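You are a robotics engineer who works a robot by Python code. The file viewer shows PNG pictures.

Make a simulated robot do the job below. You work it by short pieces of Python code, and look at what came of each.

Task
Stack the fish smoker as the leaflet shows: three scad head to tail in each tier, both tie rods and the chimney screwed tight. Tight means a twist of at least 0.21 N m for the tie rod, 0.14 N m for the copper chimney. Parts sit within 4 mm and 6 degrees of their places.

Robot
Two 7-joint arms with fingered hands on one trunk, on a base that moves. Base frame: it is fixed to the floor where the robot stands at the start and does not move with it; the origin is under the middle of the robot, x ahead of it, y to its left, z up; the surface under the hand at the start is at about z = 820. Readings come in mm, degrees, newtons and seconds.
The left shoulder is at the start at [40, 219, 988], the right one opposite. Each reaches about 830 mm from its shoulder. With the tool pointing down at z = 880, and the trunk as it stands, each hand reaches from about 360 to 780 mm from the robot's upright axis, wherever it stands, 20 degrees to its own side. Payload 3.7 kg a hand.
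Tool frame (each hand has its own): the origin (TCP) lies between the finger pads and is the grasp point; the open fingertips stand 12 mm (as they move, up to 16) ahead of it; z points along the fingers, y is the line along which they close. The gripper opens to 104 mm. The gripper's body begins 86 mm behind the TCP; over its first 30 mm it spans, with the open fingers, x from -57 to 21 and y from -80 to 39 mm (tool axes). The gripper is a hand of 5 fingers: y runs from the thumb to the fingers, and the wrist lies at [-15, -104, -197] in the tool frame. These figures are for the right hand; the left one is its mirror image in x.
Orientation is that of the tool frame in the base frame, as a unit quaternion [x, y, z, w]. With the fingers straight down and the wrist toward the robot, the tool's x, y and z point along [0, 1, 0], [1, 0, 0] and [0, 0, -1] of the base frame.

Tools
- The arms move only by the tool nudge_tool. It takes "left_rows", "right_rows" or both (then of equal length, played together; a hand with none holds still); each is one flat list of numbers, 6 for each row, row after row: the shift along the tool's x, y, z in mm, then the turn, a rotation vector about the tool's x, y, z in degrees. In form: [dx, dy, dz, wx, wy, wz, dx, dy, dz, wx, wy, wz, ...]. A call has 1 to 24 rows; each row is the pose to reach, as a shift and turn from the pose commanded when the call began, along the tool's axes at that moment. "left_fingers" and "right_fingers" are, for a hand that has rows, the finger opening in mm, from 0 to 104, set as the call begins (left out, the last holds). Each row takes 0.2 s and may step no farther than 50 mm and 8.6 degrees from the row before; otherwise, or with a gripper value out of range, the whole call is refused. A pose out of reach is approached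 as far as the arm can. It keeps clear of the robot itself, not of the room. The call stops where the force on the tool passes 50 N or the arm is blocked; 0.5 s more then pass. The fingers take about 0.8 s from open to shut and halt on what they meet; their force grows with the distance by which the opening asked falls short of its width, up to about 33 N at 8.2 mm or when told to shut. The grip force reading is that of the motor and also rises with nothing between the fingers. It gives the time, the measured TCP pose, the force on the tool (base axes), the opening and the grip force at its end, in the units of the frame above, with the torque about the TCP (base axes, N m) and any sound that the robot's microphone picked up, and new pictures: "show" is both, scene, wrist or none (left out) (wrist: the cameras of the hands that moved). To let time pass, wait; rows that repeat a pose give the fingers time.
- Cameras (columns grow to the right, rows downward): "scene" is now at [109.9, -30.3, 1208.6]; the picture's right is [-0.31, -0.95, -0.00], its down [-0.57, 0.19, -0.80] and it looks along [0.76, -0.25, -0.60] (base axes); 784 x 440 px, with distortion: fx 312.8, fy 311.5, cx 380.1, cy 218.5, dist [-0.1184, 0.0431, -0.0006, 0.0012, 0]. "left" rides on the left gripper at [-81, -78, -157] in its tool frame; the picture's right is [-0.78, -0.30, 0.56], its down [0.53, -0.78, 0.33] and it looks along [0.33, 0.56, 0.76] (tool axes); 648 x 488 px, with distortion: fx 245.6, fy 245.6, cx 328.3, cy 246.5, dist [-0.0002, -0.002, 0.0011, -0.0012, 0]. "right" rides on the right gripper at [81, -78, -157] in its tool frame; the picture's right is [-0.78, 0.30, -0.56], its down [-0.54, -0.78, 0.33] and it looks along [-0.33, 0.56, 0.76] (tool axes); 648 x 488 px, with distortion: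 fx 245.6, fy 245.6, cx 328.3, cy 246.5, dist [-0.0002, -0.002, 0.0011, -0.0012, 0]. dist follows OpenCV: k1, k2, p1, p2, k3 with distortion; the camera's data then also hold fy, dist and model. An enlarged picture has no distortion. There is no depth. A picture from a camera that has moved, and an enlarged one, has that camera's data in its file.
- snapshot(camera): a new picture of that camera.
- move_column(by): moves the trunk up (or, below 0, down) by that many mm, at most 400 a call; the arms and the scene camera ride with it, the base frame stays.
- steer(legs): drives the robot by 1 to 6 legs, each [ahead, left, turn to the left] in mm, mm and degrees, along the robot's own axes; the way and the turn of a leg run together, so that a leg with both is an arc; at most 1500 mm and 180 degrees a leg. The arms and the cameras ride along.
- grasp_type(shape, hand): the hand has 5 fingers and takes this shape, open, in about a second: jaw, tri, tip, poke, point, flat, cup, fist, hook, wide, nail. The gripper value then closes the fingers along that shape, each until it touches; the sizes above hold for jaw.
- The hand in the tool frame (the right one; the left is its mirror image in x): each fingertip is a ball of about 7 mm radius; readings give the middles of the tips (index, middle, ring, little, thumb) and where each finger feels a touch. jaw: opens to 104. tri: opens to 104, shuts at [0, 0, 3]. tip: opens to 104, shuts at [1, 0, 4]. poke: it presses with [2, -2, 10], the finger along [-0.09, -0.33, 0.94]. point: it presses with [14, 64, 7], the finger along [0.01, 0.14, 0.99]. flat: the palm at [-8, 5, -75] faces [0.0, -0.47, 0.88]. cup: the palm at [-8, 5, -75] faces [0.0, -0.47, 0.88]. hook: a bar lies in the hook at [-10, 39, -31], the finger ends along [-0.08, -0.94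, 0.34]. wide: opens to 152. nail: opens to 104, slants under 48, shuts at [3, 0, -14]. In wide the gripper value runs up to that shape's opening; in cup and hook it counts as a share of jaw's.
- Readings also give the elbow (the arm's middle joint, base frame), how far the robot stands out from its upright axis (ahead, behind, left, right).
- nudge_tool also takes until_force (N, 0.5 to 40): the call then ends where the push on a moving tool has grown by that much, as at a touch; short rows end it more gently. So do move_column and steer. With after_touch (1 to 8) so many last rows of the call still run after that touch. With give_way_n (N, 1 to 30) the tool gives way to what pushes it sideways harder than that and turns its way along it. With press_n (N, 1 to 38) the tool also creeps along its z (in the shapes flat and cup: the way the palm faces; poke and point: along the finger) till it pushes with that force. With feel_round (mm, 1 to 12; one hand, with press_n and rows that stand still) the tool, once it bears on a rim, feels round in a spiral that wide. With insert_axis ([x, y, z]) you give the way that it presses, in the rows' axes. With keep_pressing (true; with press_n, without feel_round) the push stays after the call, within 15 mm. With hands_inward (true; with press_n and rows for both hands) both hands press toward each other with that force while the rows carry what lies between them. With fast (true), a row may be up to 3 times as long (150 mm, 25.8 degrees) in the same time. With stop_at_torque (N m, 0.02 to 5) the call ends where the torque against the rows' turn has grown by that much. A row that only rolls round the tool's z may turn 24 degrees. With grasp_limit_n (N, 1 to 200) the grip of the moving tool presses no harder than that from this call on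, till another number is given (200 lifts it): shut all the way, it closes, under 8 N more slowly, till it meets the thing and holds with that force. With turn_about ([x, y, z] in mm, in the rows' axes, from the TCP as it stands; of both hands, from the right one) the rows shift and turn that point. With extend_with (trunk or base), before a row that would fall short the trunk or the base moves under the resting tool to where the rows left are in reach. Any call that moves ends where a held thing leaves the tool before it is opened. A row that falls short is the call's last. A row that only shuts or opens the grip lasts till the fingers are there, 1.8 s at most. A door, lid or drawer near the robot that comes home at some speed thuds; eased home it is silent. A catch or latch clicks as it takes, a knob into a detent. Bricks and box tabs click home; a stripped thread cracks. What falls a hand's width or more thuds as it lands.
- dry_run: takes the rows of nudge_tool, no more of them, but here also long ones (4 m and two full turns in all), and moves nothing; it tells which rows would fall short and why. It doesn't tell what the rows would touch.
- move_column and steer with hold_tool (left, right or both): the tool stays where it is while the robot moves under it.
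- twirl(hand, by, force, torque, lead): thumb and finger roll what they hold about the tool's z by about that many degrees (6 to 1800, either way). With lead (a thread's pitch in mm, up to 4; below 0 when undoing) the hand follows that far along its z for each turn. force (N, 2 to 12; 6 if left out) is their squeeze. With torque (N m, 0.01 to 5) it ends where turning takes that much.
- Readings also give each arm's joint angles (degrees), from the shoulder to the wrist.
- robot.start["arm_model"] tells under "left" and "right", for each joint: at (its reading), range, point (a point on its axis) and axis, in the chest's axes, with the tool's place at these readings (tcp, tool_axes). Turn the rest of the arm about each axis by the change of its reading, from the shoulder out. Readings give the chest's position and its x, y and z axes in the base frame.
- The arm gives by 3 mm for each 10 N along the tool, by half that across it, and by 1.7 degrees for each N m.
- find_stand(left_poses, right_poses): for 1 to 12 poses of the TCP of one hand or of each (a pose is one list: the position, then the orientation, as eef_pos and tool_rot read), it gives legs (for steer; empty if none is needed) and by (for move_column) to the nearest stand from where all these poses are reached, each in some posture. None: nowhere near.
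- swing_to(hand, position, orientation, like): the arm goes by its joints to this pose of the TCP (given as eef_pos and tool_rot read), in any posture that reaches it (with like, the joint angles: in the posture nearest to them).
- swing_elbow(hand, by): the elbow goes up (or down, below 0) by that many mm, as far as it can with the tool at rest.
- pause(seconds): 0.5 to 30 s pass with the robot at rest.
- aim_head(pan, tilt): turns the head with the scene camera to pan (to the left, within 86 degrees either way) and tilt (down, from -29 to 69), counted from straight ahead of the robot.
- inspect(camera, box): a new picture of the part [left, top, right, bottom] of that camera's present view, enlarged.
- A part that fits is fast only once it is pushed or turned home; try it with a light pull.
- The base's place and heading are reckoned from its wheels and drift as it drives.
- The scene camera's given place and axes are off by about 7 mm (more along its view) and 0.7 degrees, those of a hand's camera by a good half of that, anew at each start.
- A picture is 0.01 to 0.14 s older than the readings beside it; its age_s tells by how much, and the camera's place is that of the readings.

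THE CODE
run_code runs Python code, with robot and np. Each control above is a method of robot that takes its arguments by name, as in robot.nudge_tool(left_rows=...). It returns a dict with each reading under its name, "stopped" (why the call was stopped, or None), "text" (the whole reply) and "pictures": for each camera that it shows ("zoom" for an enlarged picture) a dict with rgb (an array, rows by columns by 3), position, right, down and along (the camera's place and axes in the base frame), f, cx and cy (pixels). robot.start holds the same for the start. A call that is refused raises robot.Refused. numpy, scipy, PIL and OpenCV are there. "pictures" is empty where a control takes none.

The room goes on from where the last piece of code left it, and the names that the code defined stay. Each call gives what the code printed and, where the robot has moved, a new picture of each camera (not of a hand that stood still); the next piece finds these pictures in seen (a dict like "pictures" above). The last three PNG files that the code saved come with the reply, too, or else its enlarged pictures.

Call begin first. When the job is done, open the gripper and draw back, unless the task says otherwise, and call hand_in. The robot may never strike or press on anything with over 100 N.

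Request:
begin()

```text
The code runs in /workdir/runs/start0.
time_s: 0.0
left_eef_pos: [533.2, 101.7, 1116.0]
left_tool_rot: [0.708, 0.706, 0.001, 0.0]
left_wrist_force: [-0.4, 0.1, 0.1]
left_wrist_torque: [0.02, -0.01, 0.0]
left_gripper_width: 103.6
left_finger_force: 0.1
left_shape: jaw
left_fingertips: [[-6.0, 58.0, 3.9], [10.7, 59.4, 4.3], [28.0, 59.8, 0.1], [42.8, 56.9, -18.6], [0.2, -58.8, 1.8]]
left_joint angles: [108.2, 15.5, -49.8, 72.3, 59.3, -115.2, 43.2]
left_elbow: [330.6, 289.1, 1095.0]
right_eef_pos: [367.1, -327.7, 1081.7]
right_tool_rot: [0.707, 0.707, 0.001, -0.001]
right_wrist_force: [-0.1, 0.2, -0.1]
right_wrist_torque: [0.0, 0.0, -0.04]
right_gripper_width: 103.4
right_finger_force: 0.0
right_shape: jaw
right_fingertips: [[5.9, 58.4, 2.4], [-11.3, 58.8, 4.8], [-27.2, 59.5, -0.3], [-43.1, 56.9, -19.3], [-0.3, -59.2, 1.3]]
right_joint angles: [6.8, 120.7, 32.8, 109.2, -65.5, 80.6, -146.5]
right_elbow: [34.0, -484.3, 1161.5]
trunk travel left (down, up): [-225.0, 246.0]
robot x, y, heading: [-0.9, -3.2, 0.0]
stands out: [608.0, 428.0, 367.0, 566.0]
chest position: [0.8, -0.9, 987.7]
chest axes: [[1.0, 0.0, -0.0008], [0.0, 1.0, 0.0012], [0.0008, -0.0012, 1.0]]
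head pan, tilt: [-17.9, 36.9]
at 0 s; pictures: scene, right, left
```

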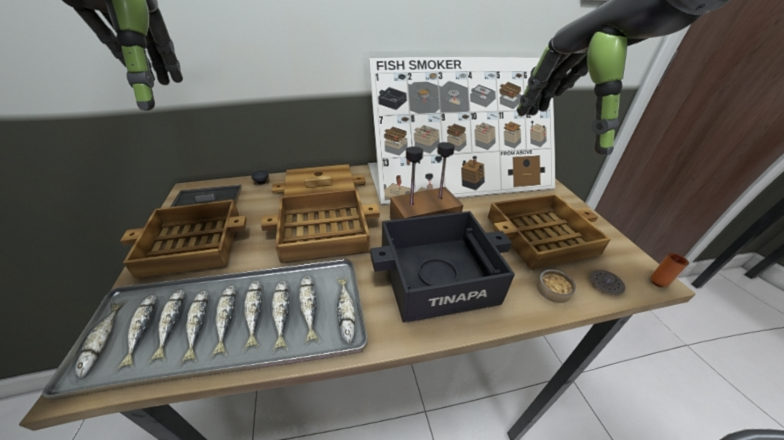

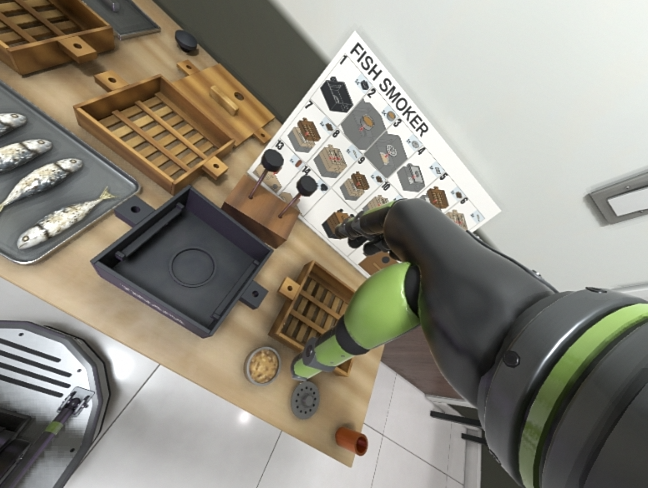

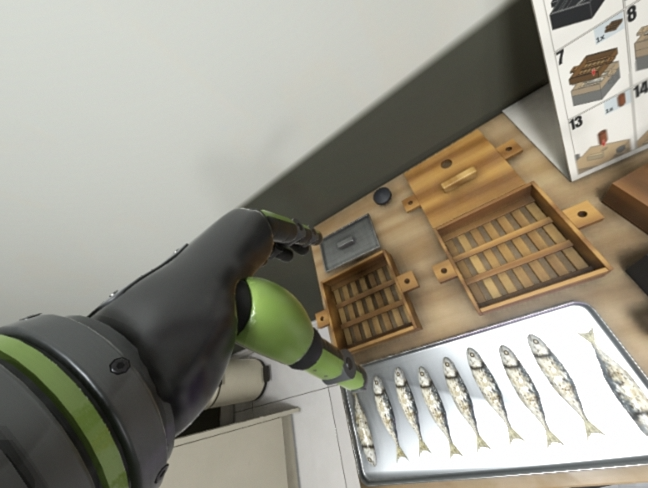

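```python
r=robot.inspect(camera="scene",box=[365,45,565,205])
print(r['text'])
print(robot.start.keys())
print(robot.start['arm_model'])
from PIL import Image
Image.fromarray(r['pictures']['zoom']['rgb']).save('a.png')
print(r['pictures']['zoom']['rgb'].shape, {k:v for k,v in r['pictures']['zoom'].items() if k!='rgb'})
print({k:v for k,v in robot.start['pictures']['scene'].items() if k!='rgb'})
```

```text
2.58 times; it has an f, cx and cy of its own
dict_keys(['stopped', 'text', 'time_s', 'left_eef_pos', 'left_tool_rot', 'left_wrist_force', 'left_wrist_torque', 'left_gripper_width', 'left_finger_force', 'left_shape', 'left_fingertips', 'left_joint angles', 'left_elbow', 'right_eef_pos', 'right_tool_rot', 'right_wrist_force', 'right_wrist_torque', 'right_gripper_width', 'right_finger_force', 'right_shape', 'right_fingertips', 'right_joint angles', 'right_elbow', 'trunk travel left (down, up)', 'robot x, y, heading', 'stands out', 'chest position', 'chest axes', 'head pan, tilt', 'pictures', 'arm_model'])
{'left': {'at': [108.2, 15.5, -49.79, 72.32, 59.35, -115.17, 43.25], 'range': [[-66.0, 170.0], [-23.0, 147.0], [-147.0, 147.0], [2.0, 144.0], [-164.0, 164.0], [-115.0, 115.0], [-172.0, 172.0]], 'point': [[39.2, 151.8, 0.4], [39.2, 220.4, 0.3], [126.3, 245.8, 29.0], [329.4, 290.5, 109.5], [372.1, 242.1, 180.2], [425.9, 118.8, 327.0], [459.0, 118.8, 283.1]], 'axis': [[0.0, -1.0, 0.0012], [-0.313, 0.0012, 0.9497], [-0.9152, -0.2676, -0.3013], [0.4029, -0.623, -0.6705], [-0.27, 0.6191, -0.7375], [-0.5469, -0.729, -0.4117], [-0.6024, 0.0011, 0.7982]], 'slides': [False, False, False, False, False, False, False], 'tcp': [530.5, 103.6, 129.9], 'tool_axes': [[0.0, 1.0, -0.0014], [1.0, 0.0, 0.0008], [0.0008, -0.0014, -1.0]]}, 'right': {'at': [6.79, 120.72, 32.84, 109.17, -65.47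, 80.59, -146.45], 'range': [[-66.0, 170.0], [-23.0, 147.0], [-147.0, 147.0], [2.0, 144.0], [-164.0, 164.0], [-115.0, 115.0], [-172.0, 172.0]], 'point': [[39.2, -149.4, 0.8], [39.2, -217.9, 0.9], [33.4, -299.7, 49.3], [35.5, -484.9, 173.4], [110.3, -448.2, 220.8], [260.7, -339.8, 293.4], [293.8, -339.9, 249.5]], 'axis': [[0.0, -1.0, 0.0012], [-0.9929, -0.0001, -0.1191], [-0.0608, -0.859, 0.5083], [-0.6244, 0.43, 0.6521], [0.7555, 0.5445, 0.3644], [-0.4396, 0.8337, -0.3341], [0.6028, -0.0019, -0.7979]], 'slides': [False, False, False, False, False, False, False], 'tcp': [365.4, -325.2, 96.2], 'tool_axes': [[0.0016, 1.0, -0.0012], [1.0, -0.0016, 0.0012], [0.0012, -0.0012, -1.0]]}}
(443, 784, 3) {'position': array([ 109.9,  -30.3, 1208.6]), 'right': array([-3.079e-01, -9.514e-01, -9.000e-04]), 'down': array([-0.5716,  0.1857, -0.7992]), 'along': array([ 0.7606, -0.2455, -0.601 ]), 'f': 806.3, 'cx': 158.5, 'cy': 478.3, 'age_s': 0.123}
{'position': array([ 109.9,  -30.3, 1208.6]), 'right': array([-3.079e-01, -9.514e-01, -9.000e-04]), 'down': array([-0.5716,  0.1857, -0.7992]), 'along': array([ 0.7606, -0.2455, -0.601 ]), 'f': 312.8, 'cx': 380.1, 'cy': 218.5, 'fy': 311.5, 'dist': array([-0.1184,  0.0431, -0.0006,  0.0012,  0.    ]), 'model': 'radial', 'age_s': 0.123}
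at 0 s; pictures: a.png
```

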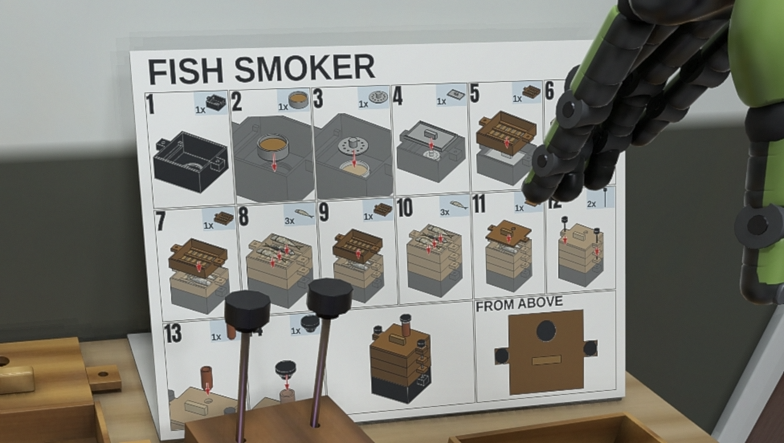

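```python
import time, cv2
from scipy.spatial.transform import Rotation as Rot
np.set_printoptions(precision=2,suppress=True,linewidth=160)
S={'r':robot.start}
CMD={}
def upd(r):
    if 'left_eef_pos' in r: S['r']=r
    return r
def pose(h):
    r=S['r']; return np.array(r[h+'_eef_pos'],float), Rot.from_quat(r[h+'_tool_rot'])
def brief(r,hs=('left','right')):
    s='t=%.1f stop=%s'%(r['time_s'],r['stopped'])
    for h in hs:
        s+='\n %s p=%s q=%s F=%s T=%s w=%s gf=%s'%(h,r[h+'_eef_pos'],r[h+'_tool_rot'],r[h+'_wrist_force'],r[h+'_wrist_torque'],r[h+'_gripper_width'],r[h+'_finger_force'])
    print(s)
def save(img,name): Image.fromarray(img).save(name)
def zoom(cam,box,name=None):
    r=robot.inspect(camera=cam,box=[float(b) for b in box]); p=r['pictures']['zoom']
    if name: save(p['rgb'],name)
    return p
r=upd(robot.nudge_tool(right_rows=[-30,-20,0,0,0,0, -60,-40,0,0,0,0, -90,-60,0,0,0,0,-120,-70,0,0,0,0]))
print(r['text'])
zoom('scene',[368,62,468,122],'a.png')
zoom('scene',[460,58,560,118],'b.png')
zoom('scene',[372,105,472,165],'c.png')
```

```text
time_s: 1.9
left_eef_pos: [533.1, 101.9, 1116.2]
left_tool_rot: [0.708, 0.706, 0.0, 0.0]
left_wrist_force: [0.0, 0.2, 0.0]
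left_wrist_torque: [0.04, 0.01, 0.03]
left_gripper_width: 103.6
left_finger_force: 0.1
left_shape: jaw
left_fingertips: [[-6.0, 58.0, 3.9], [10.7, 59.4, 4.3], [28.0, 59.8, 0.1], [42.8, 56.9, -18.6], [0.2, -58.8, 1.8]]
left_joint angles: [108.2, 15.5, -49.8, 72.2, 59.4, -115.2, 43.1]
left_elbow: [330.6, 289.1, 1095.0]
right_eef_pos: [295.3, -449.2, 1084.5]
right_tool_rot: [0.707, 0.707, 0.0, -0.001]
right_wrist_force: [0.9, -0.3, 0.5]
right_wrist_torque: [-0.01, -0.01, -0.01]
right_gripper_width: 103.7
right_finger_force: 0.1
right_shape: jaw
right_fingertips: [[5.9, 58.4, 2.4], [-11.3, 58.8, 4.8], [-27.2, 59.5, -0.3], [-43.1, 56.9, -19.3], [-0.3, -59.2, 1.3]]
right_joint angles: [30.2, 99.9, 26.1, 103.1, -75.7, 106.1, -162.0]
right_elbow: [24.0, -531.2, 1051.6]
right joints allow a turn about the tool's z of: [120.0, -10.0]
trunk travel left (down, up): [-225.0, 246.0]
robot x, y, heading: [-0.9, -3.2, 0.0]
stands out: [608.0, 428.0, 367.0, 597.0]
chest position: [0.5, -1.3, 987.7]
chest axes: [[1.0, 0.0, -0.0005], [0.0, 1.0, 0.0016], [0.0005, -0.0016, 1.0]]
head pan, tilt: [-17.9, 36.9]
at 2 s; pictures: scene, right, a.png, b.png, c.png
```

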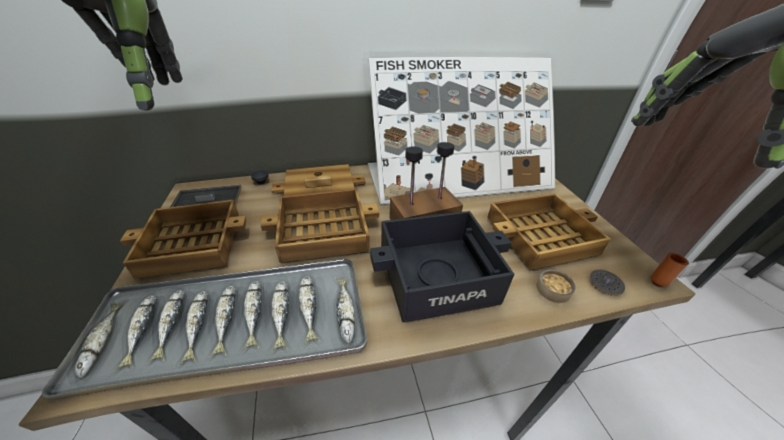

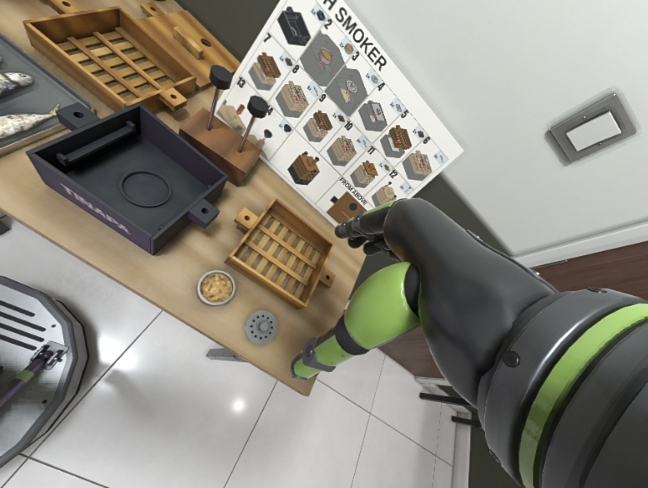

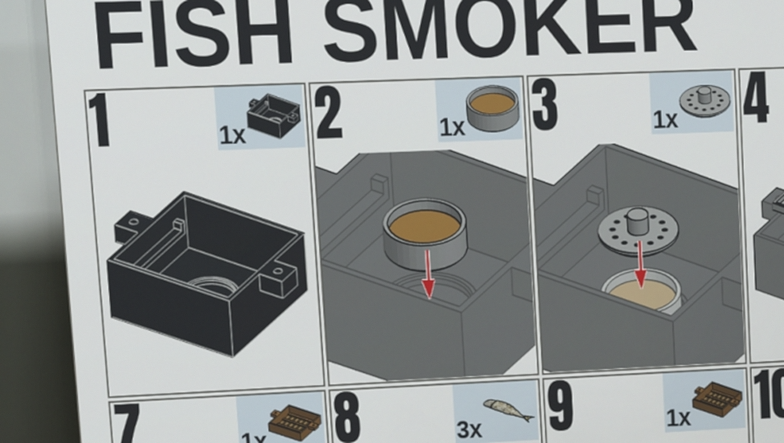

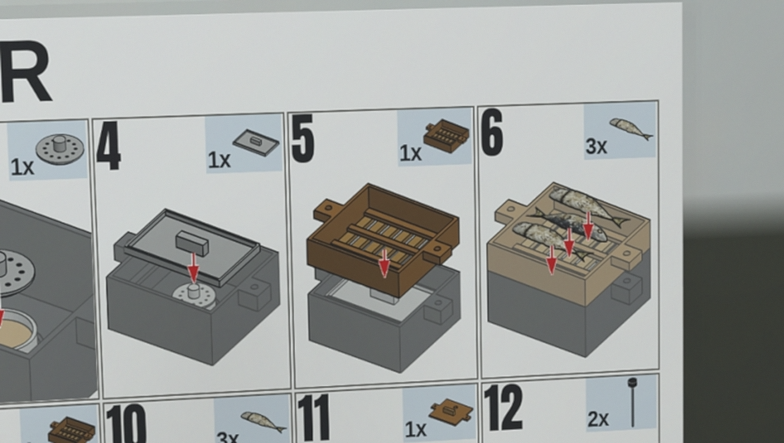

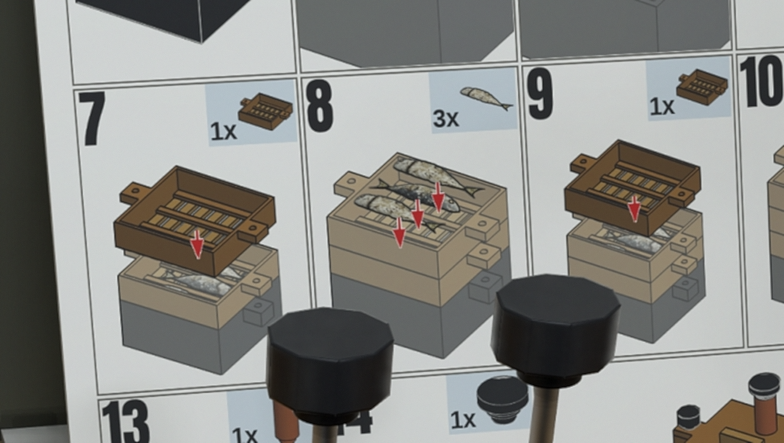

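```python
zoom('scene',[465,103,560,153],'a.png')
zoom('scene',[455,143,560,198],'b.png')
zoom('scene',[378,150,458,205],'c.png')
```

```text
at 2 s; pictures: a.png, b.png, c.png
```

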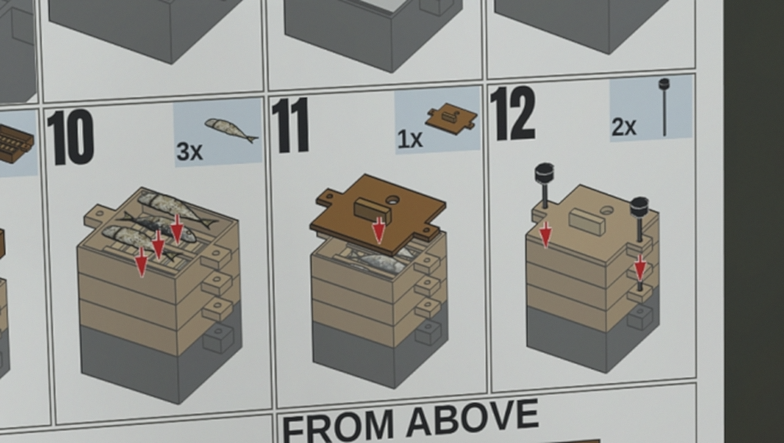

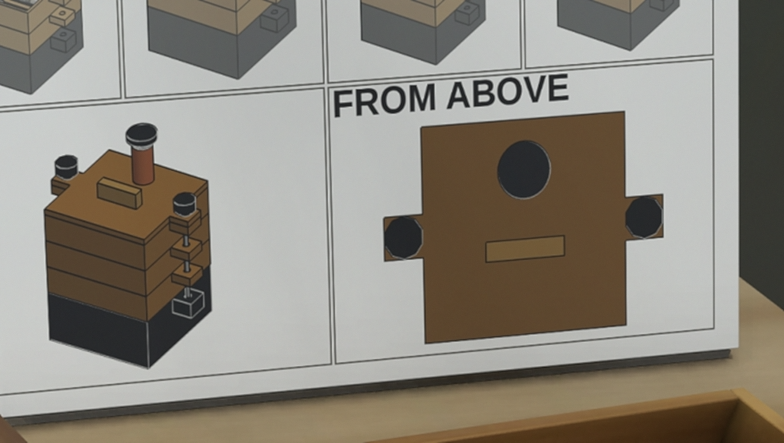

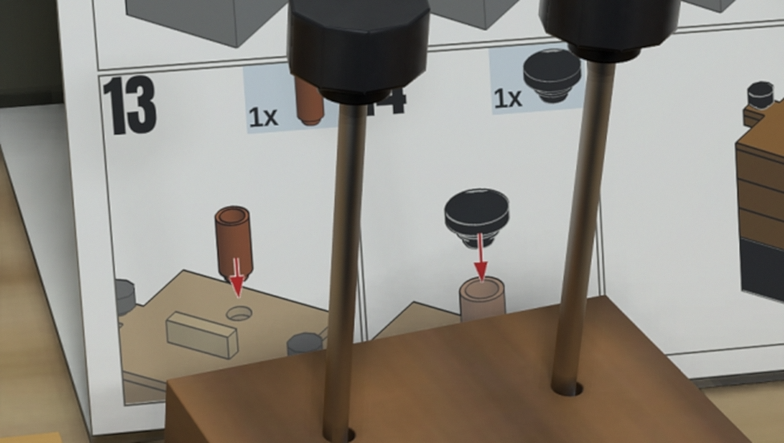

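```python
zoom('right',[205,85,305,160],'a.png')
zoom('scene',[360,190,530,330],'b.png')
zoom('scene',[510,225,700,315],'c.png')
```

```text
at 2 s; pictures: a.png, b.png, c.png
```

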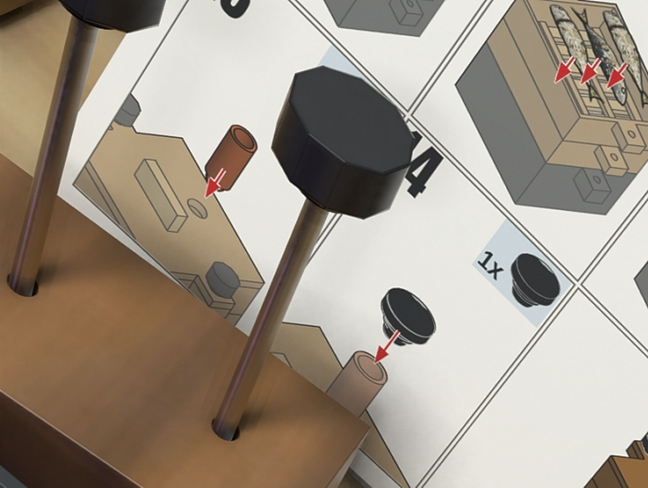

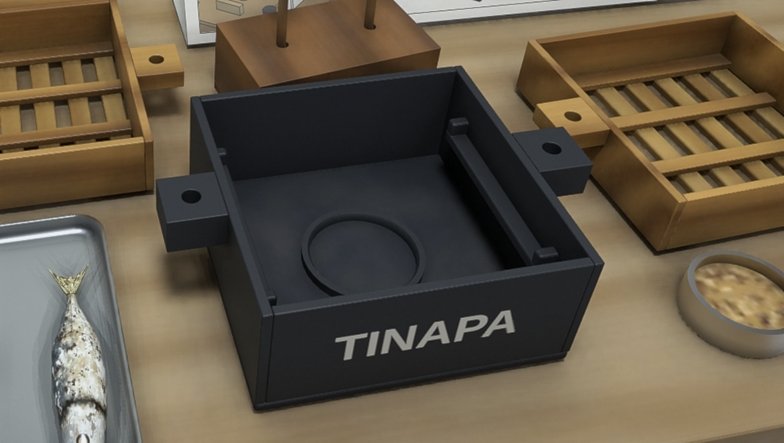

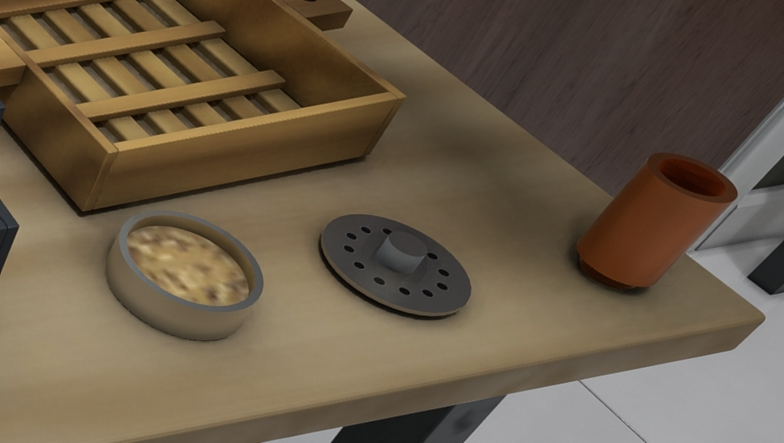

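```python
zoom('scene',[110,160,280,285],'a.png')
zoom('scene',[240,150,400,270],'b.png')
zoom('scene',[40,250,380,410],'c.png')
```

```text
at 2 s; pictures: a.png, b.png, c.png
```

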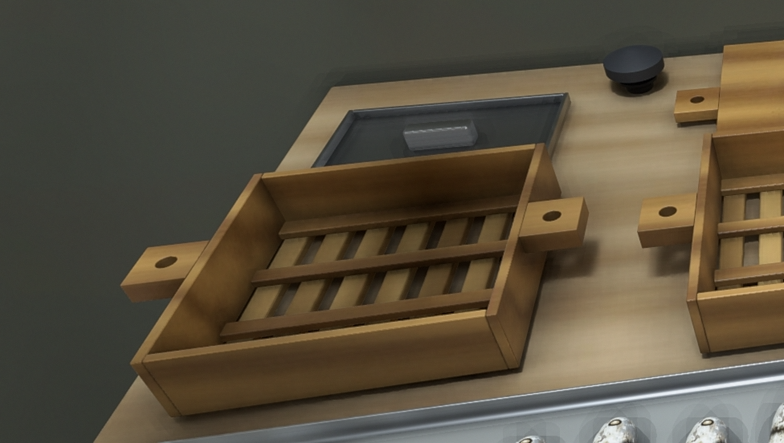

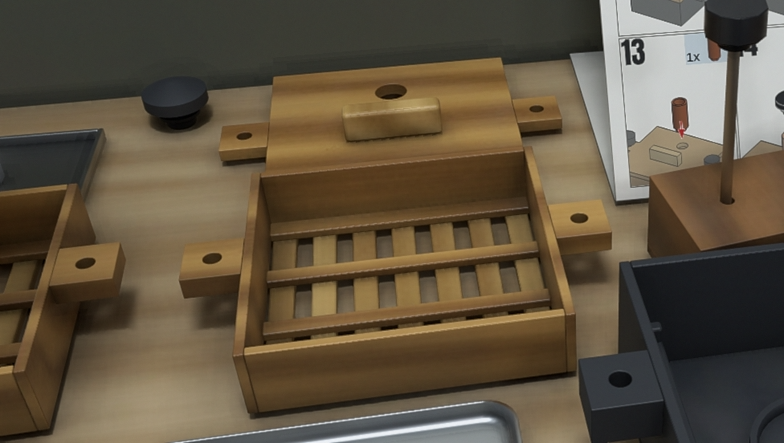

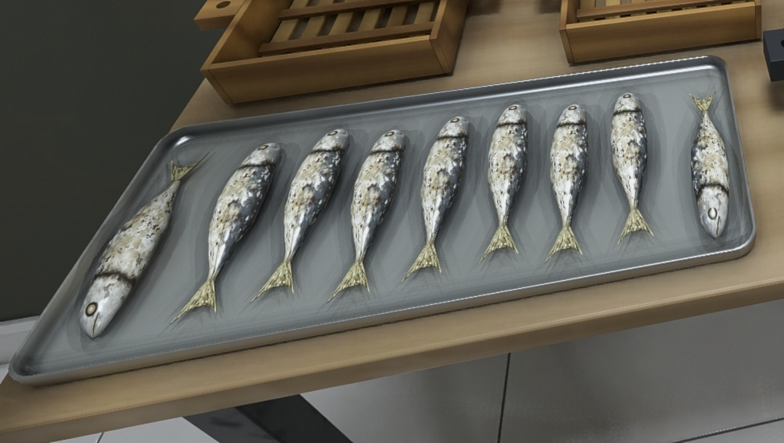

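```python
zoom('scene',[466,70,526,112],'a.png')
zoom('scene',[520,75,556,110],'b.png')
zoom('scene',[408,120,446,155],'c.png')
```

```text
at 2 s; pictures: a.png, b.png, c.png
```

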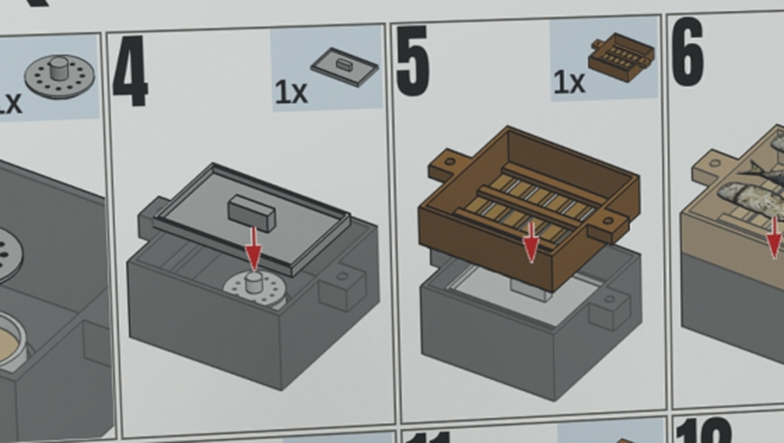

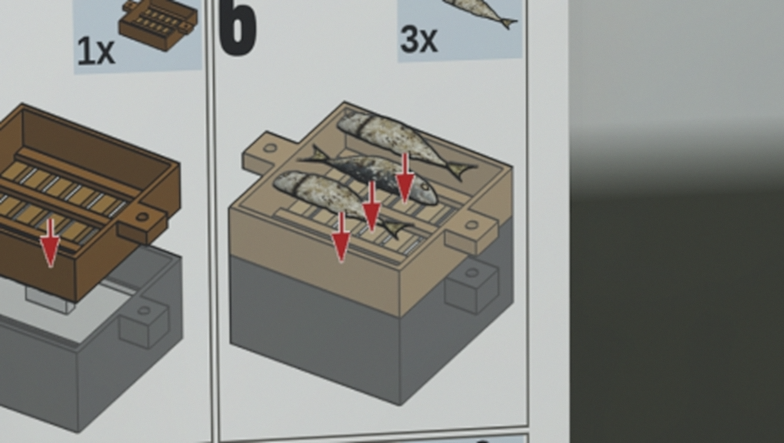

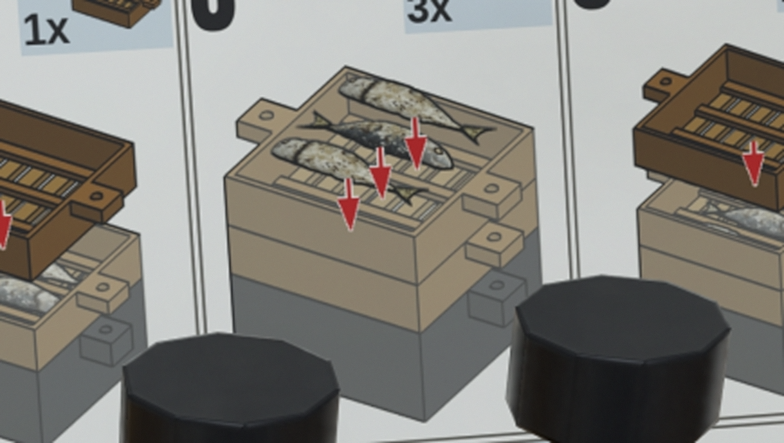

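```python
def Kof(p):
    return np.array([[p['f'],0,p['cx']],[0,p.get('fy',p['f']),p['cy']],[0,0,1.]]), np.array(p.get('dist',np.zeros(5)),float)
def Rof(p):
    R=np.array([p['right'],p['down'],p['along']],float).T
    U,_,Vt=np.linalg.svd(R); return U@Vt
def ray(p,u,v):
    K,D=Kof(p)
    x=cv2.undistortPointsIter(np.array([[[u,v]]],float),K,D,None,None,(cv2.TERM_CRITERIA_COUNT|cv2.TERM_CRITERIA_EPS,100,1e-9))[0,0]
    d=Rof(p)@np.array([x[0],x[1],1.]); return np.array(p['position'],float), d/np.linalg.norm(d)
def hit(p,u,v,z):
    o,d=ray(p,u,v); return o+d*(z-o[2])/d[2]
def proj(p,P):
    P=np.atleast_2d(np.array(P,float)); K,D=Kof(p)
    X=(P-np.array(p['position']))@Rof(p)
    return cv2.projectPoints(X.reshape(-1,1,3),np.zeros(3),np.zeros(3),K,D)[0].reshape(-1,2)
def tri(obs):
    A=np.zeros((3,3));b=np.zeros(3);rs=[]
    for p,u,v in obs:
        o,d=ray(p,u,v);M=np.eye(3)-np.outer(d,d);A+=M;b+=M@o;rs.append((o,M))
    X=np.linalg.solve(A,b); return X,[round(float(np.linalg.norm(M@(X-o))),2) for o,M in rs]
sc=seen['scene']
for n,(u,v,z) in dict(tFL=(22,424,820),tFR=(694,294,820),tBL=(176,183,820),boxFL=(403,322,820),boxFR=(503,304,820),cup=(556,291,830),disc=(607,283,824),chim=(661,281,820),cap=(260,182,820),t1FL=(134,278,820),t1FR=(228,266,820),t2FL=(279,263,820),t2FR=(369,251,820),t3FL=(529,268,820),t3FR=(603,254,820),f1=(96,342,830),f9=(346,315,830),leafL=(383,204,820),leafR=(554,190,820)).items():
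    print(n,hit(sc,u,v,z))
```

```text
tFL [354.51 321.65 820.  ]
tFR [ 241.16 -618.75  820.  ]
tBL [911.21 266.47 820.  ]
boxFL [ 353.15 -143.71  820.  ]
boxFR [ 333.23 -301.55  820.  ]
cup [ 320.  -390.8  830. ]
disc [ 306.8  -493.13  824.  ]
chim [ 279.46 -594.35  820.  ]
cap [840.49  50.28 820.  ]
t1FL [569.29 272.64 820.  ]
t1FR [551.33 109.36 820.  ]
t2FL [532.09  20.4  820.  ]
t2FR [ 513.9  -139.74  820.  ]
t3FL [ 383.81 -391.69  820.  ]
t3FR [ 365.87 -552.48  820.  ]
f1 [437.42 281.01 830.  ]
f9 [383.16 -66.99 830.  ]
leafL [ 650.46 -211.87  820.  ]
leafR [ 580.63 -628.87  820.  ]
at 2 s; pictures: none, as the robot has not moved
```

```python
from scipy.optimize import least_squares
AM=robot.start['arm_model']
R0=Rot.from_matrix(np.array([[0,1,0],[1,0,0],[0,0,-1.]]).T)
def Rd(yaw=0,tx=0,ty=0):
    # yaw of tool y about base z; tx,ty: tilt about tool x / y
    return Rot.from_euler('z',yaw,degrees=True)*R0*Rot.from_rotvec([tx,ty,0],degrees=True)
def chest():
    r=S['r']; return np.array(r['chest position'],float), np.array(r['chest axes'],float).T
_AM={}
for h in AM:
    m=AM[h]; ax=np.array(m['axis']); ax/=np.linalg.norm(ax,axis=1)[:,None]
    _AM[h]=(np.array(m['at']),np.array(m['point']),ax,np.array(m['tcp']),np.array(m['tool_axes']).T,np.array(m['range']))
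def rodr(a,t):
    K=np.array([[0,-a[2],a[1]],[a[2],0,-a[0]],[-a[1],a[0],0]]); return np.eye(3)+np.sin(t)*K+(1-np.cos(t))*K@K
def fk(h,q,full=False):
    at,pt,ax,tcp,TA,rg=_AM[h]; R=np.eye(3);t=np.zeros(3);pts=[]
    for i in range(7):
        pts.append(R@pt[i]+t)
        Ri=rodr(ax[i],np.radians(q[i]-at[i])); t=t+R@(pt[i]-Ri@pt[i]); R=R@Ri
    if full: return R@tcp+t,R@TA,pts
    return R@tcp+t,R@TA
for h in ('left','right'):
    c,CA=chest(); p,R=fk(h,S['r'][h+'_joint angles']); print(h,c+CA@p,S['r'][h+'_eef_pos'],Rot.from_matrix(CA@R).as_quat())
def ik(h,p,R,q0=None,dc=(0,0,0),n=8,seed=0):
    c,CA=chest(); c=c+np.array(dc); pc=CA.T@(np.array(p)-c); Rc=CA.T@R.as_matrix()
    rg=_AM[h][5]; mid=rg.mean(1); half=(rg[:,1]-rg[:,0])/2
    rng=np.random.default_rng(seed); out=[]
    for k in range(n):
        qi=np.array(q0,float) if (q0 is not None and k==0) else mid+half*rng.uniform(-.8,.8,7)
        qi=np.clip(qi,rg[:,0]+1,rg[:,1]-1)
        def f(q):
            a,B=fk(h,q); return np.r_[a-pc,200*Rot.from_matrix(Rc.T@B).as_rotvec(),1.0*((q-mid)/half)**3]
        s=least_squares(f,qi,bounds=(rg[:,0],rg[:,1]),max_nfev=60)
        if np.linalg.norm(s.fun[:6])<1.5:
            mar=np.min(np.minimum(s.x-rg[:,0],rg[:,1]-s.x)); out.append((round(mar),s.x.round(0),(c+CA@fk(h,s.x,True)[2][3]).round(0)))
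    out.sort(key=lambda a:-a[0]); return out
t0=time.time()
for h in ('right','left'):
  for yaw in (-135,-97,-50,-7,40,83,130,173):
    o=ik(h,[420,-212,900],Rd(yaw),S['r'][h+'_joint angles'],n=5)
    print(h,yaw,o[:1])
print(time.time()-t0)
```

```text
left [ 531.15  102.45 1117.23] [533.1, 101.9, 1116.2] [ 0.71  0.71 -0.   -0.  ]
right [ 293.72 -447.58 1087.07] [295.3, -449.2, 1084.5] [ 0.71  0.71 -0.    0.  ]
right -135 [(4, array([ 129.,   23., -129.,   88.,  -50.,  111.,    3.]), array([ 280., -327., 1167.]))]
right -97 []
right -50 [(4, array([-41., 143.,  55., 122.,  91., -91., 123.]), array([ 220., -396., 1181.]))]
right -7 [(14, array([-31., 129.,  46., 130., -97.,  65., -99.]), array([ 161., -456., 1161.]))]
right 40 [(4, array([-13., 143.,  10., 121., -32.,  24., 159.]), array([ 117., -410., 1231.]))]
right 83 [(34, array([106.,  63., -91., 103., -55.,  74., 138.]), array([ 195., -493., 1034.]))]
right 130 [(19, array([ 110.,   48., -101.,   85.,  -40.,   96.,   91.]), array([ 254., -441., 1064.]))]
right 173 [(4, array([ 119.,   33., -117.,   78.,  -37.,  111.,   49.]), array([ 285., -378., 1113.]))]
left -135 []
left -97 [(16, array([ 112.,   -7., -101.,   65.,  -45.,   55.,  147.]), array([ 331.,  159., 1101.]))]
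left -50 [(18, array([105.,  -5., -86.,  83.,  80., -66.,  44.]), array([ 343.,  169., 1070.]))]
left -7 [(6, array([115., -17., -93.,  77.,  79., -83.,  89.]), array([ 311.,  108., 1112.]))]
left 40 []
left 83 []
left 130 []
left 173 []
8.881861925125122
at 2 s; pictures: none, as the robot has not moved
```

```python
t0=time.time()
for dz in (100,220):
 for h in ('right','left'):
  for yaw in (-135,-97,-50,-7,40,83,130,173):
    o=ik(h,[420,-212,880],Rd(yaw),S['r'][h+'_joint angles'],n=6,dc=(0,0,dz))
    print(dz,h,yaw,o[:1])
print(time.time()-t0)
```

```text
100 right -135 []
100 right -97 [(17, array([ 117.,   26., -126.,  107.,  -80.,   98.,  -13.]), array([ 306., -344., 1209.]))]
100 right -50 [(2, array([-57., 145.,  50., 126.,  74., -85., 138.]), array([ 273., -387., 1223.]))]
100 right -7 [(10, array([ -48.,  132.,   37.,  134., -125.,   59.,  -78.]), array([ 214., -446., 1226.]))]
100 right 40 [(6, array([  58.,   68.,  -55.,  125., -105.,   64., -166.]), array([ 158., -508., 1027.]))]
100 right 83 [(37, array([  98.,   65., -102.,  107.,  -60.,   58.,  130.]), array([ 192., -498., 1105.]))]
100 right 130 [(28, array([ 93.,  50., -97.,  89., -51.,  87.,  86.]), array([ 258., -450., 1098.]))]
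100 right 173 [(14, array([ 103.,   36., -114.,   82.,  -49.,  101.,   49.]), array([ 303., -389., 1142.]))]
100 left -135 [(2, array([ 89., -21., -90.,  36., -54.,  82.,  99.]), array([ 328.,   86., 1082.]))]
100 left -97 [(17, array([ 82.,  -6., -81.,  69.,  94., -63., -26.]), array([ 350.,  165., 1048.]))]
100 left -50 [(18, array([ 86.,  -5., -88.,  87.,  60., -65.,  47.]), array([ 353.,  171., 1068.]))]
100 left -7 [(6, array([ 94., -17., -96.,  81.,  58., -85.,  94.]), array([ 337.,  107., 1106.]))]
100 left 40 []
100 left 83 []
100 left 130 []
100 left 173 []
220 right -135 [(18, array([  94.,   25., -121.,   87.,  -76.,   97.,   12.]), array([ 334., -338., 1217.]))]
220 right -97 [(20, array([  97.,   26., -124.,  102.,  -95.,   95.,   -7.]), array([ 332., -341., 1231.]))]
220 right -50 [(18, array([  86.,   41., -112.,  121., -133.,   97.,  -44.]), array([ 291., -412., 1181.]))]
220 right -7 [(16, array([ 52.,  58., -76., 128.,  27., -79.,  79.]), array([ 188., -478., 1099.]))]
220 right 40 [(11, array([   9.,   26.,   -3.,  119., -135.,   89.,  161.]), array([ 105., -356.,  929.]))]
220 right 83 [(42, array([  82.,   61., -104.,  102.,  -66.,   46.,  121.]), array([ 206., -488., 1179.]))]
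220 right 130 [(40, array([  84.,   46., -106.,   84.,  -53.,   75.,   76.]), array([ 271., -436., 1180.]))]
220 right 173 [(21, array([  86.,   34., -109.,   77.,  -61.,   94.,   46.]), array([ 312., -381., 1183.]))]
220 left -135 []
220 left -97 [(15, array([ 67.,  -8., -82.,  63.,  84., -57., -33.]), array([ 328.,  157., 1089.]))]
220 left -50 [(17, array([ 65.,  -6., -86.,  81.,  41., -63.,  41.]), array([ 324.,  168., 1075.]))]
220 left -7 [(6, array([ 67., -17., -92.,  75.,  30., -87.,  87.]), array([ 313.,  109., 1089.]))]
220 left 40 []
220 left 83 []
220 left 130 []
220 left 173 []
24.366923570632935
at 2 s; pictures: none, as the robot has not moved
```

```python
r=upd(robot.move_column(by=180)); brief(r); print(r['chest position'],r['trunk travel left (down, up)'])
o=ik('right',[380,-330,1200],Rd(83),[82,61,-104,102,-66,46,121],n=3); print(o)
o2=ik('left',[420,200,1200],Rd(-97),[82,61,104,102,66,-46,-121],n=8); print(o2)
```

```text
t=4.7 stop=None
 left p=[532.5, 100.1, 1296.4] q=[0.708, 0.706, 0.0, 0.0] F=[0.0, 0.2, -0.4] T=[0.0, 0.04, 0.02] w=103.6 gf=0.0
 right p=[295.7, -448.5, 1264.2] q=[0.707, 0.707, 0.0, -0.001] F=[-0.7, 1.2, 0.3] T=[-0.03, 0.01, 0.01] w=103.7 gf=0.1
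[1.1, -2.2, 1166.6] [-405.0, 66.0]
[(15, array([124.,  70., -91.,  89., -45., 100., 131.]), array([ 146., -511., 1239.])), (15, array([124.,  70., -91.,  89., -45., 100., 131.]), array([ 146., -511., 1239.])), (9, array([ 151.,   -5.,  127.,   89., -128., -106., -136.]), array([ 204., -206., 1439.]))]
[(24, array([123.,  51., -95.,  86., -39.,  91., 127.]), array([ 223.,  452., 1283.])), (12, array([-36., 135.,  51.,  86., -21.,  82., 112.]), array([ 188.,  431., 1351.])), (4, array([ 152.,  -15.,  143.,   86., -124., -104., -130.]), array([ 201.,  146., 1432.])), (4, array([ 152.,  -15.,  143.,   86., -124., -104., -130.]), array([ 201.,  146., 1432.])), (3, array([152., -15., 144.,  86.,  56., 104.,  50.]), array([ 200.,  149., 1433.]))]
at 5 s; pictures: scene, right, left
```

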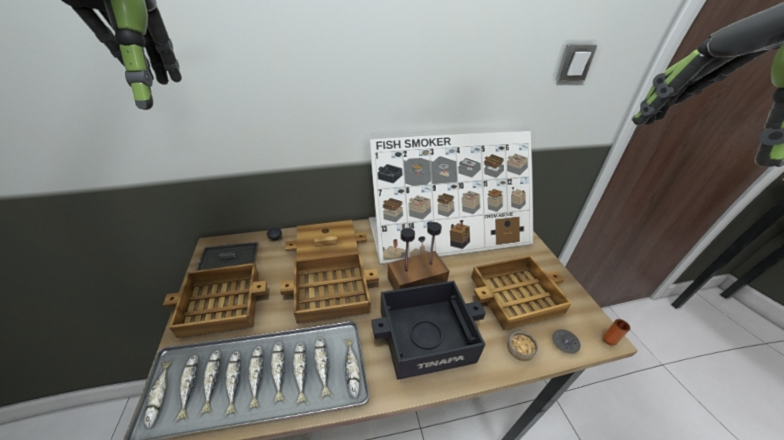

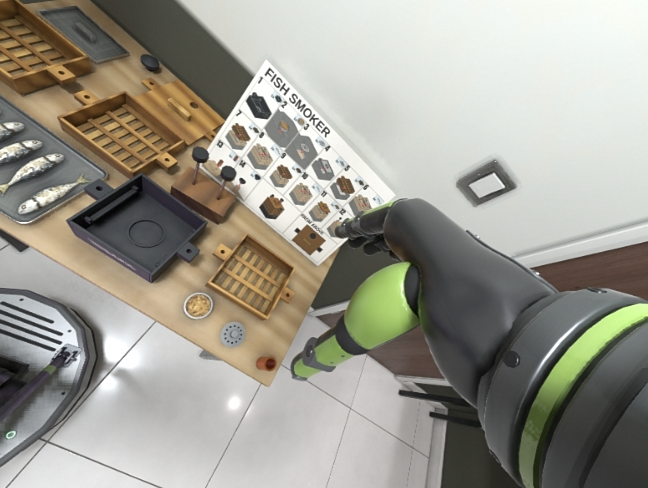

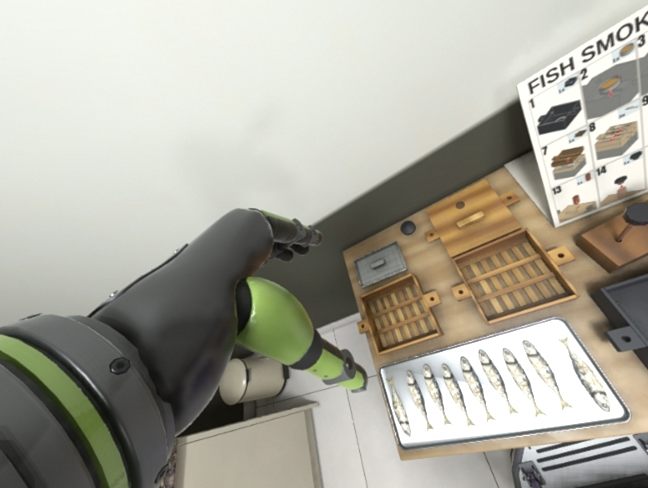

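```python
r=upd(robot.swing_to(hand='right',position=[380,-380,1200],orientation=list(Rd(83).as_quat()),like=[124,70,-91,89,-45,100,131])); brief(r,['right']); print(r['right_joint angles'])
r=upd(robot.swing_to(hand='left',position=[440,230,1200],orientation=list(Rd(-97).as_quat()),like=[123,51,-95,86,-39,91,127])); brief(r,['left']); print(r['left_joint angles'])
r=upd(robot.aim_head(pan=-17,tilt=52)); print(r['text'])
```

```text
t=11.3 stop=None
 right p=[380.1, -379.4, 1199.3] q=[0.06, 0.998, 0.003, -0.002] F=[0.0, -0.5, 0.0] T=[-0.01, -0.04, 0.0] w=103.7 gf=0.1
[120.8, 71.6, -85.7, 81.4, -47.7, 107.0, 125.4]
t=17.4 stop=None
 left p=[440.4, 230.3, 1199.3] q=[0.998, -0.063, -0.001, -0.002] F=[-0.6, 0.2, -0.2] T=[-0.01, -0.01, -0.04] w=103.6 gf=0.1
[121.0, 50.6, -94.3, 78.7, -40.4, 95.4, 122.0]
time_s: 18.6
left_eef_pos: [440.0, 230.1, 1199.6]
left_tool_rot: [0.998, -0.063, -0.001, -0.002]
left_wrist_force: [0.6, 0.7, -0.1]
left_wrist_torque: [0.0, 0.0, -0.02]
left_gripper_width: 103.6
left_finger_force: 0.1
left_shape: jaw
left_fingertips: [[-6.0, 58.0, 3.9], [10.7, 59.4, 4.3], [28.0, 59.8, 0.1], [42.8, 56.9, -18.6], [0.2, -58.8, 1.8]]
left_joint angles: [121.1, 50.7, -94.3, 78.8, -40.3, 95.4, 122.0]
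left_elbow: [223.8, 452.3, 1280.4]
right_eef_pos: [381.8, -379.8, 1200.7]
right_tool_rot: [0.06, 0.998, 0.003, -0.002]
right_wrist_force: [0.3, -0.3, -0.3]
right_wrist_torque: [0.01, -0.03, 0.0]
right_gripper_width: 103.7
right_finger_force: 0.0
right_shape: jaw
right_fingertips: [[5.9, 58.4, 2.4], [-11.3, 58.8, 4.8], [-27.2, 59.5, -0.3], [-43.1, 56.9, -19.3], [-0.3, -59.2, 1.3]]
right_joint angles: [120.7, 71.7, -85.7, 81.3, -47.8, 107.0, 125.2]
right_elbow: [138.3, -513.1, 1231.9]
trunk travel left (down, up): [-405.0, 66.0]
robot x, y, heading: [-0.9, -3.2, 0.0]
stands out: [522.0, 340.0, 517.0, 574.0]
chest position: [1.2, 0.1, 1168.4]
chest axes: [[1.0, 0.0, -0.0017], [0.0, 1.0, 0.0006], [0.0017, -0.0006, 1.0]]
head pan, tilt: [-17.0, 51.9]
at 19 s; pictures: scene, right, left
```

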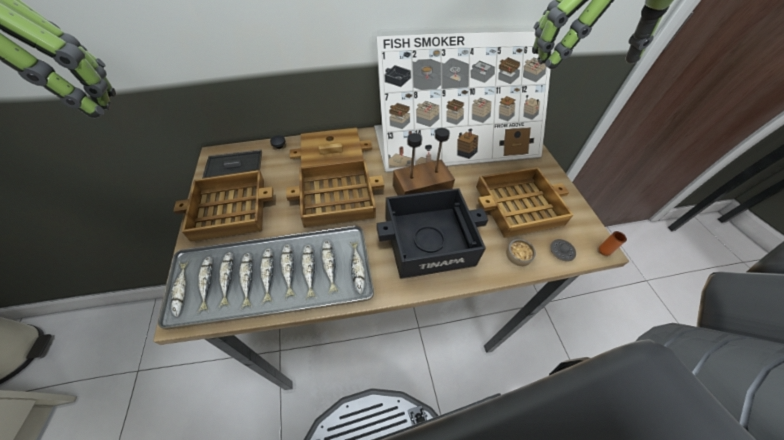

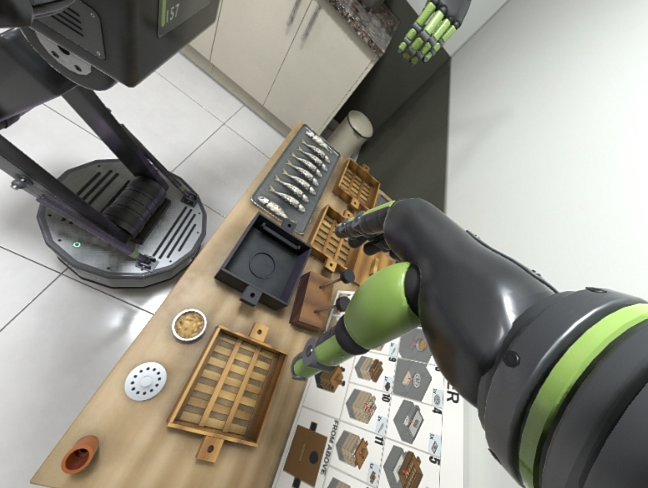

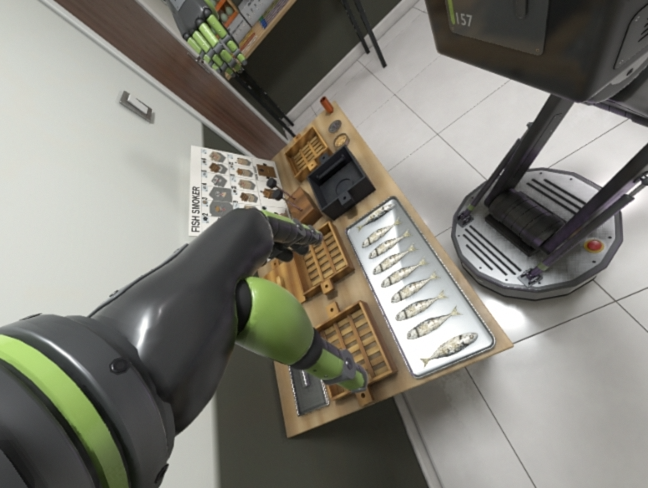

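```python
def rows_to(h,p,R,step=30,astep=6,ref=None,ease=True):
    p0,Rc=ref if ref is not None else pose(h)
    p=p0 if p is None else np.array(p,float); R=Rc if R is None else R
    d=Rc.inv().apply(p-p0); w=(Rc.inv()*R).as_rotvec(degrees=True)
    n=max(1,int(np.ceil(max(np.linalg.norm(d)/step,np.linalg.norm(w)/astep))))
    if ease and n>=3:
        n+=2; v=np.ones(n); v[0]=v[-1]=.35; v[1]=v[-2]=.75; s=np.cumsum(v)/v.sum()
    else: s=np.arange(1,n+1)/n
    return [np.r_[d*k,w*k] for k in s]
def goto(h,p=None,R=None,step=30,astep=6,fing=None,fix=0,quiet=True,**kw):
    p0,Rc=pose(h)
    p=p0 if p is None else np.array(p,float); R=Rc if R is None else R
    for it in range(12):
        rows=rows_to(h,p,R,step,astep); last=len(rows)<=24; rows=rows[:24]
        a={h+'_rows':[float(x) for x in np.concatenate(rows)]}
        if fing is not None and it==0: a[h+'_fingers']=float(fing)
        r=upd(robot.nudge_tool(**a,**kw))
        if r['stopped']: print('STOP',r['stopped']); return r
        if last: break
    for k in range(fix):
        p1,R1=pose(h)
        if np.linalg.norm(p1-p)<0.5 and (R1.inv()*R).magnitude()<np.radians(.25): break
        if np.linalg.norm(p1-p)>10: break
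        r=upd(robot.nudge_tool(**{h+'_rows':[float(x) for x in np.concatenate(rows_to(h,p,R))]},**kw))
    p1,R1=pose(h); e=np.linalg.norm(p1-p); ea=np.degrees((R1.inv()*R).magnitude())
    if e>3 or ea>1.5 or not quiet: print(h,'at',p1,'err',p1-p,'ang %.2f'%ea,'q',r[h+'_joint angles'],'F',r[h+'_wrist_force'])
    return r
def snap(cam):
    r=robot.snapshot(camera=cam); return r['pictures'][cam]
def mosaic(cam,box,n=2):
    l,t,rr,b=box; out=[]
    for i in range(n):
        for j in range(n):
            out.append(zoom(cam,[l+(rr-l)*j/n,t+(b-t)*i/n,l+(rr-l)*(j+1)/n,t+(b-t)*(i+1)/n]))
    return out
t0=time.time()
r=goto('right',[370,-340,1080],Rd(83),quiet=False); print(time.time()-t0)
t0=time.time(); m=mosaic('right',[0,120,440,488],2); print(time.time()-t0)
for p in m: print({k:v for k,v in p.items() if k!='rgb'},p['rgb'].shape)
save(m[1]['rgb'],'a.png'); save(m[2]['rgb'],'b.png')
```

```text
right at [ 370.4 -342.4 1079.6] err [ 0.4 -2.4 -0.4] ang 0.38 q [108.0, 81.7, -89.4, 102.2, -51.8, 88.0, 122.7] F [-1.1, -0.1, 0.6]
1.9464116096496582
4.002086639404297
{'position': array([ 277.9, -409.7, 1236.9]), 'right': array([0.8 , 0.2 , 0.56]), 'down': array([ 0.44, -0.84, -0.33]), 'along': array([ 0.4 ,  0.51, -0.76]), 'f': 646.5, 'cx': 888.4, 'cy': 336.7, 'age_s': 0.113} (488, 648, 3)
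{'position': array([ 277.9, -409.7, 1236.9]), 'right': array([0.8 , 0.2 , 0.56]), 'down': array([ 0.44, -0.84, -0.33]), 'along': array([ 0.4 ,  0.51, -0.76]), 'f': 649.1, 'cx': 318.7, 'cy': 335.6, 'age_s': 0.113} (488, 648, 3)
{'position': array([ 277.9, -409.7, 1236.9]), 'right': array([0.8 , 0.2 , 0.56]), 'down': array([ 0.44, -0.84, -0.33]), 'along': array([ 0.4 ,  0.51, -0.76]), 'f': 643.3, 'cx': 884.1, 'cy': -149.8, 'age_s': 0.113} (488, 648, 3)
{'position': array([ 277.9, -409.7, 1236.9]), 'right': array([0.8 , 0.2 , 0.56]), 'down': array([ 0.44, -0.84, -0.33]), 'along': array([ 0.4 ,  0.51, -0.76]), 'f': 649.7, 'cx': 318.4, 'cy': -151.8, 'age_s': 0.113} (488, 648, 3)
at 21 s; pictures: scene, right, a.png, b.png
```

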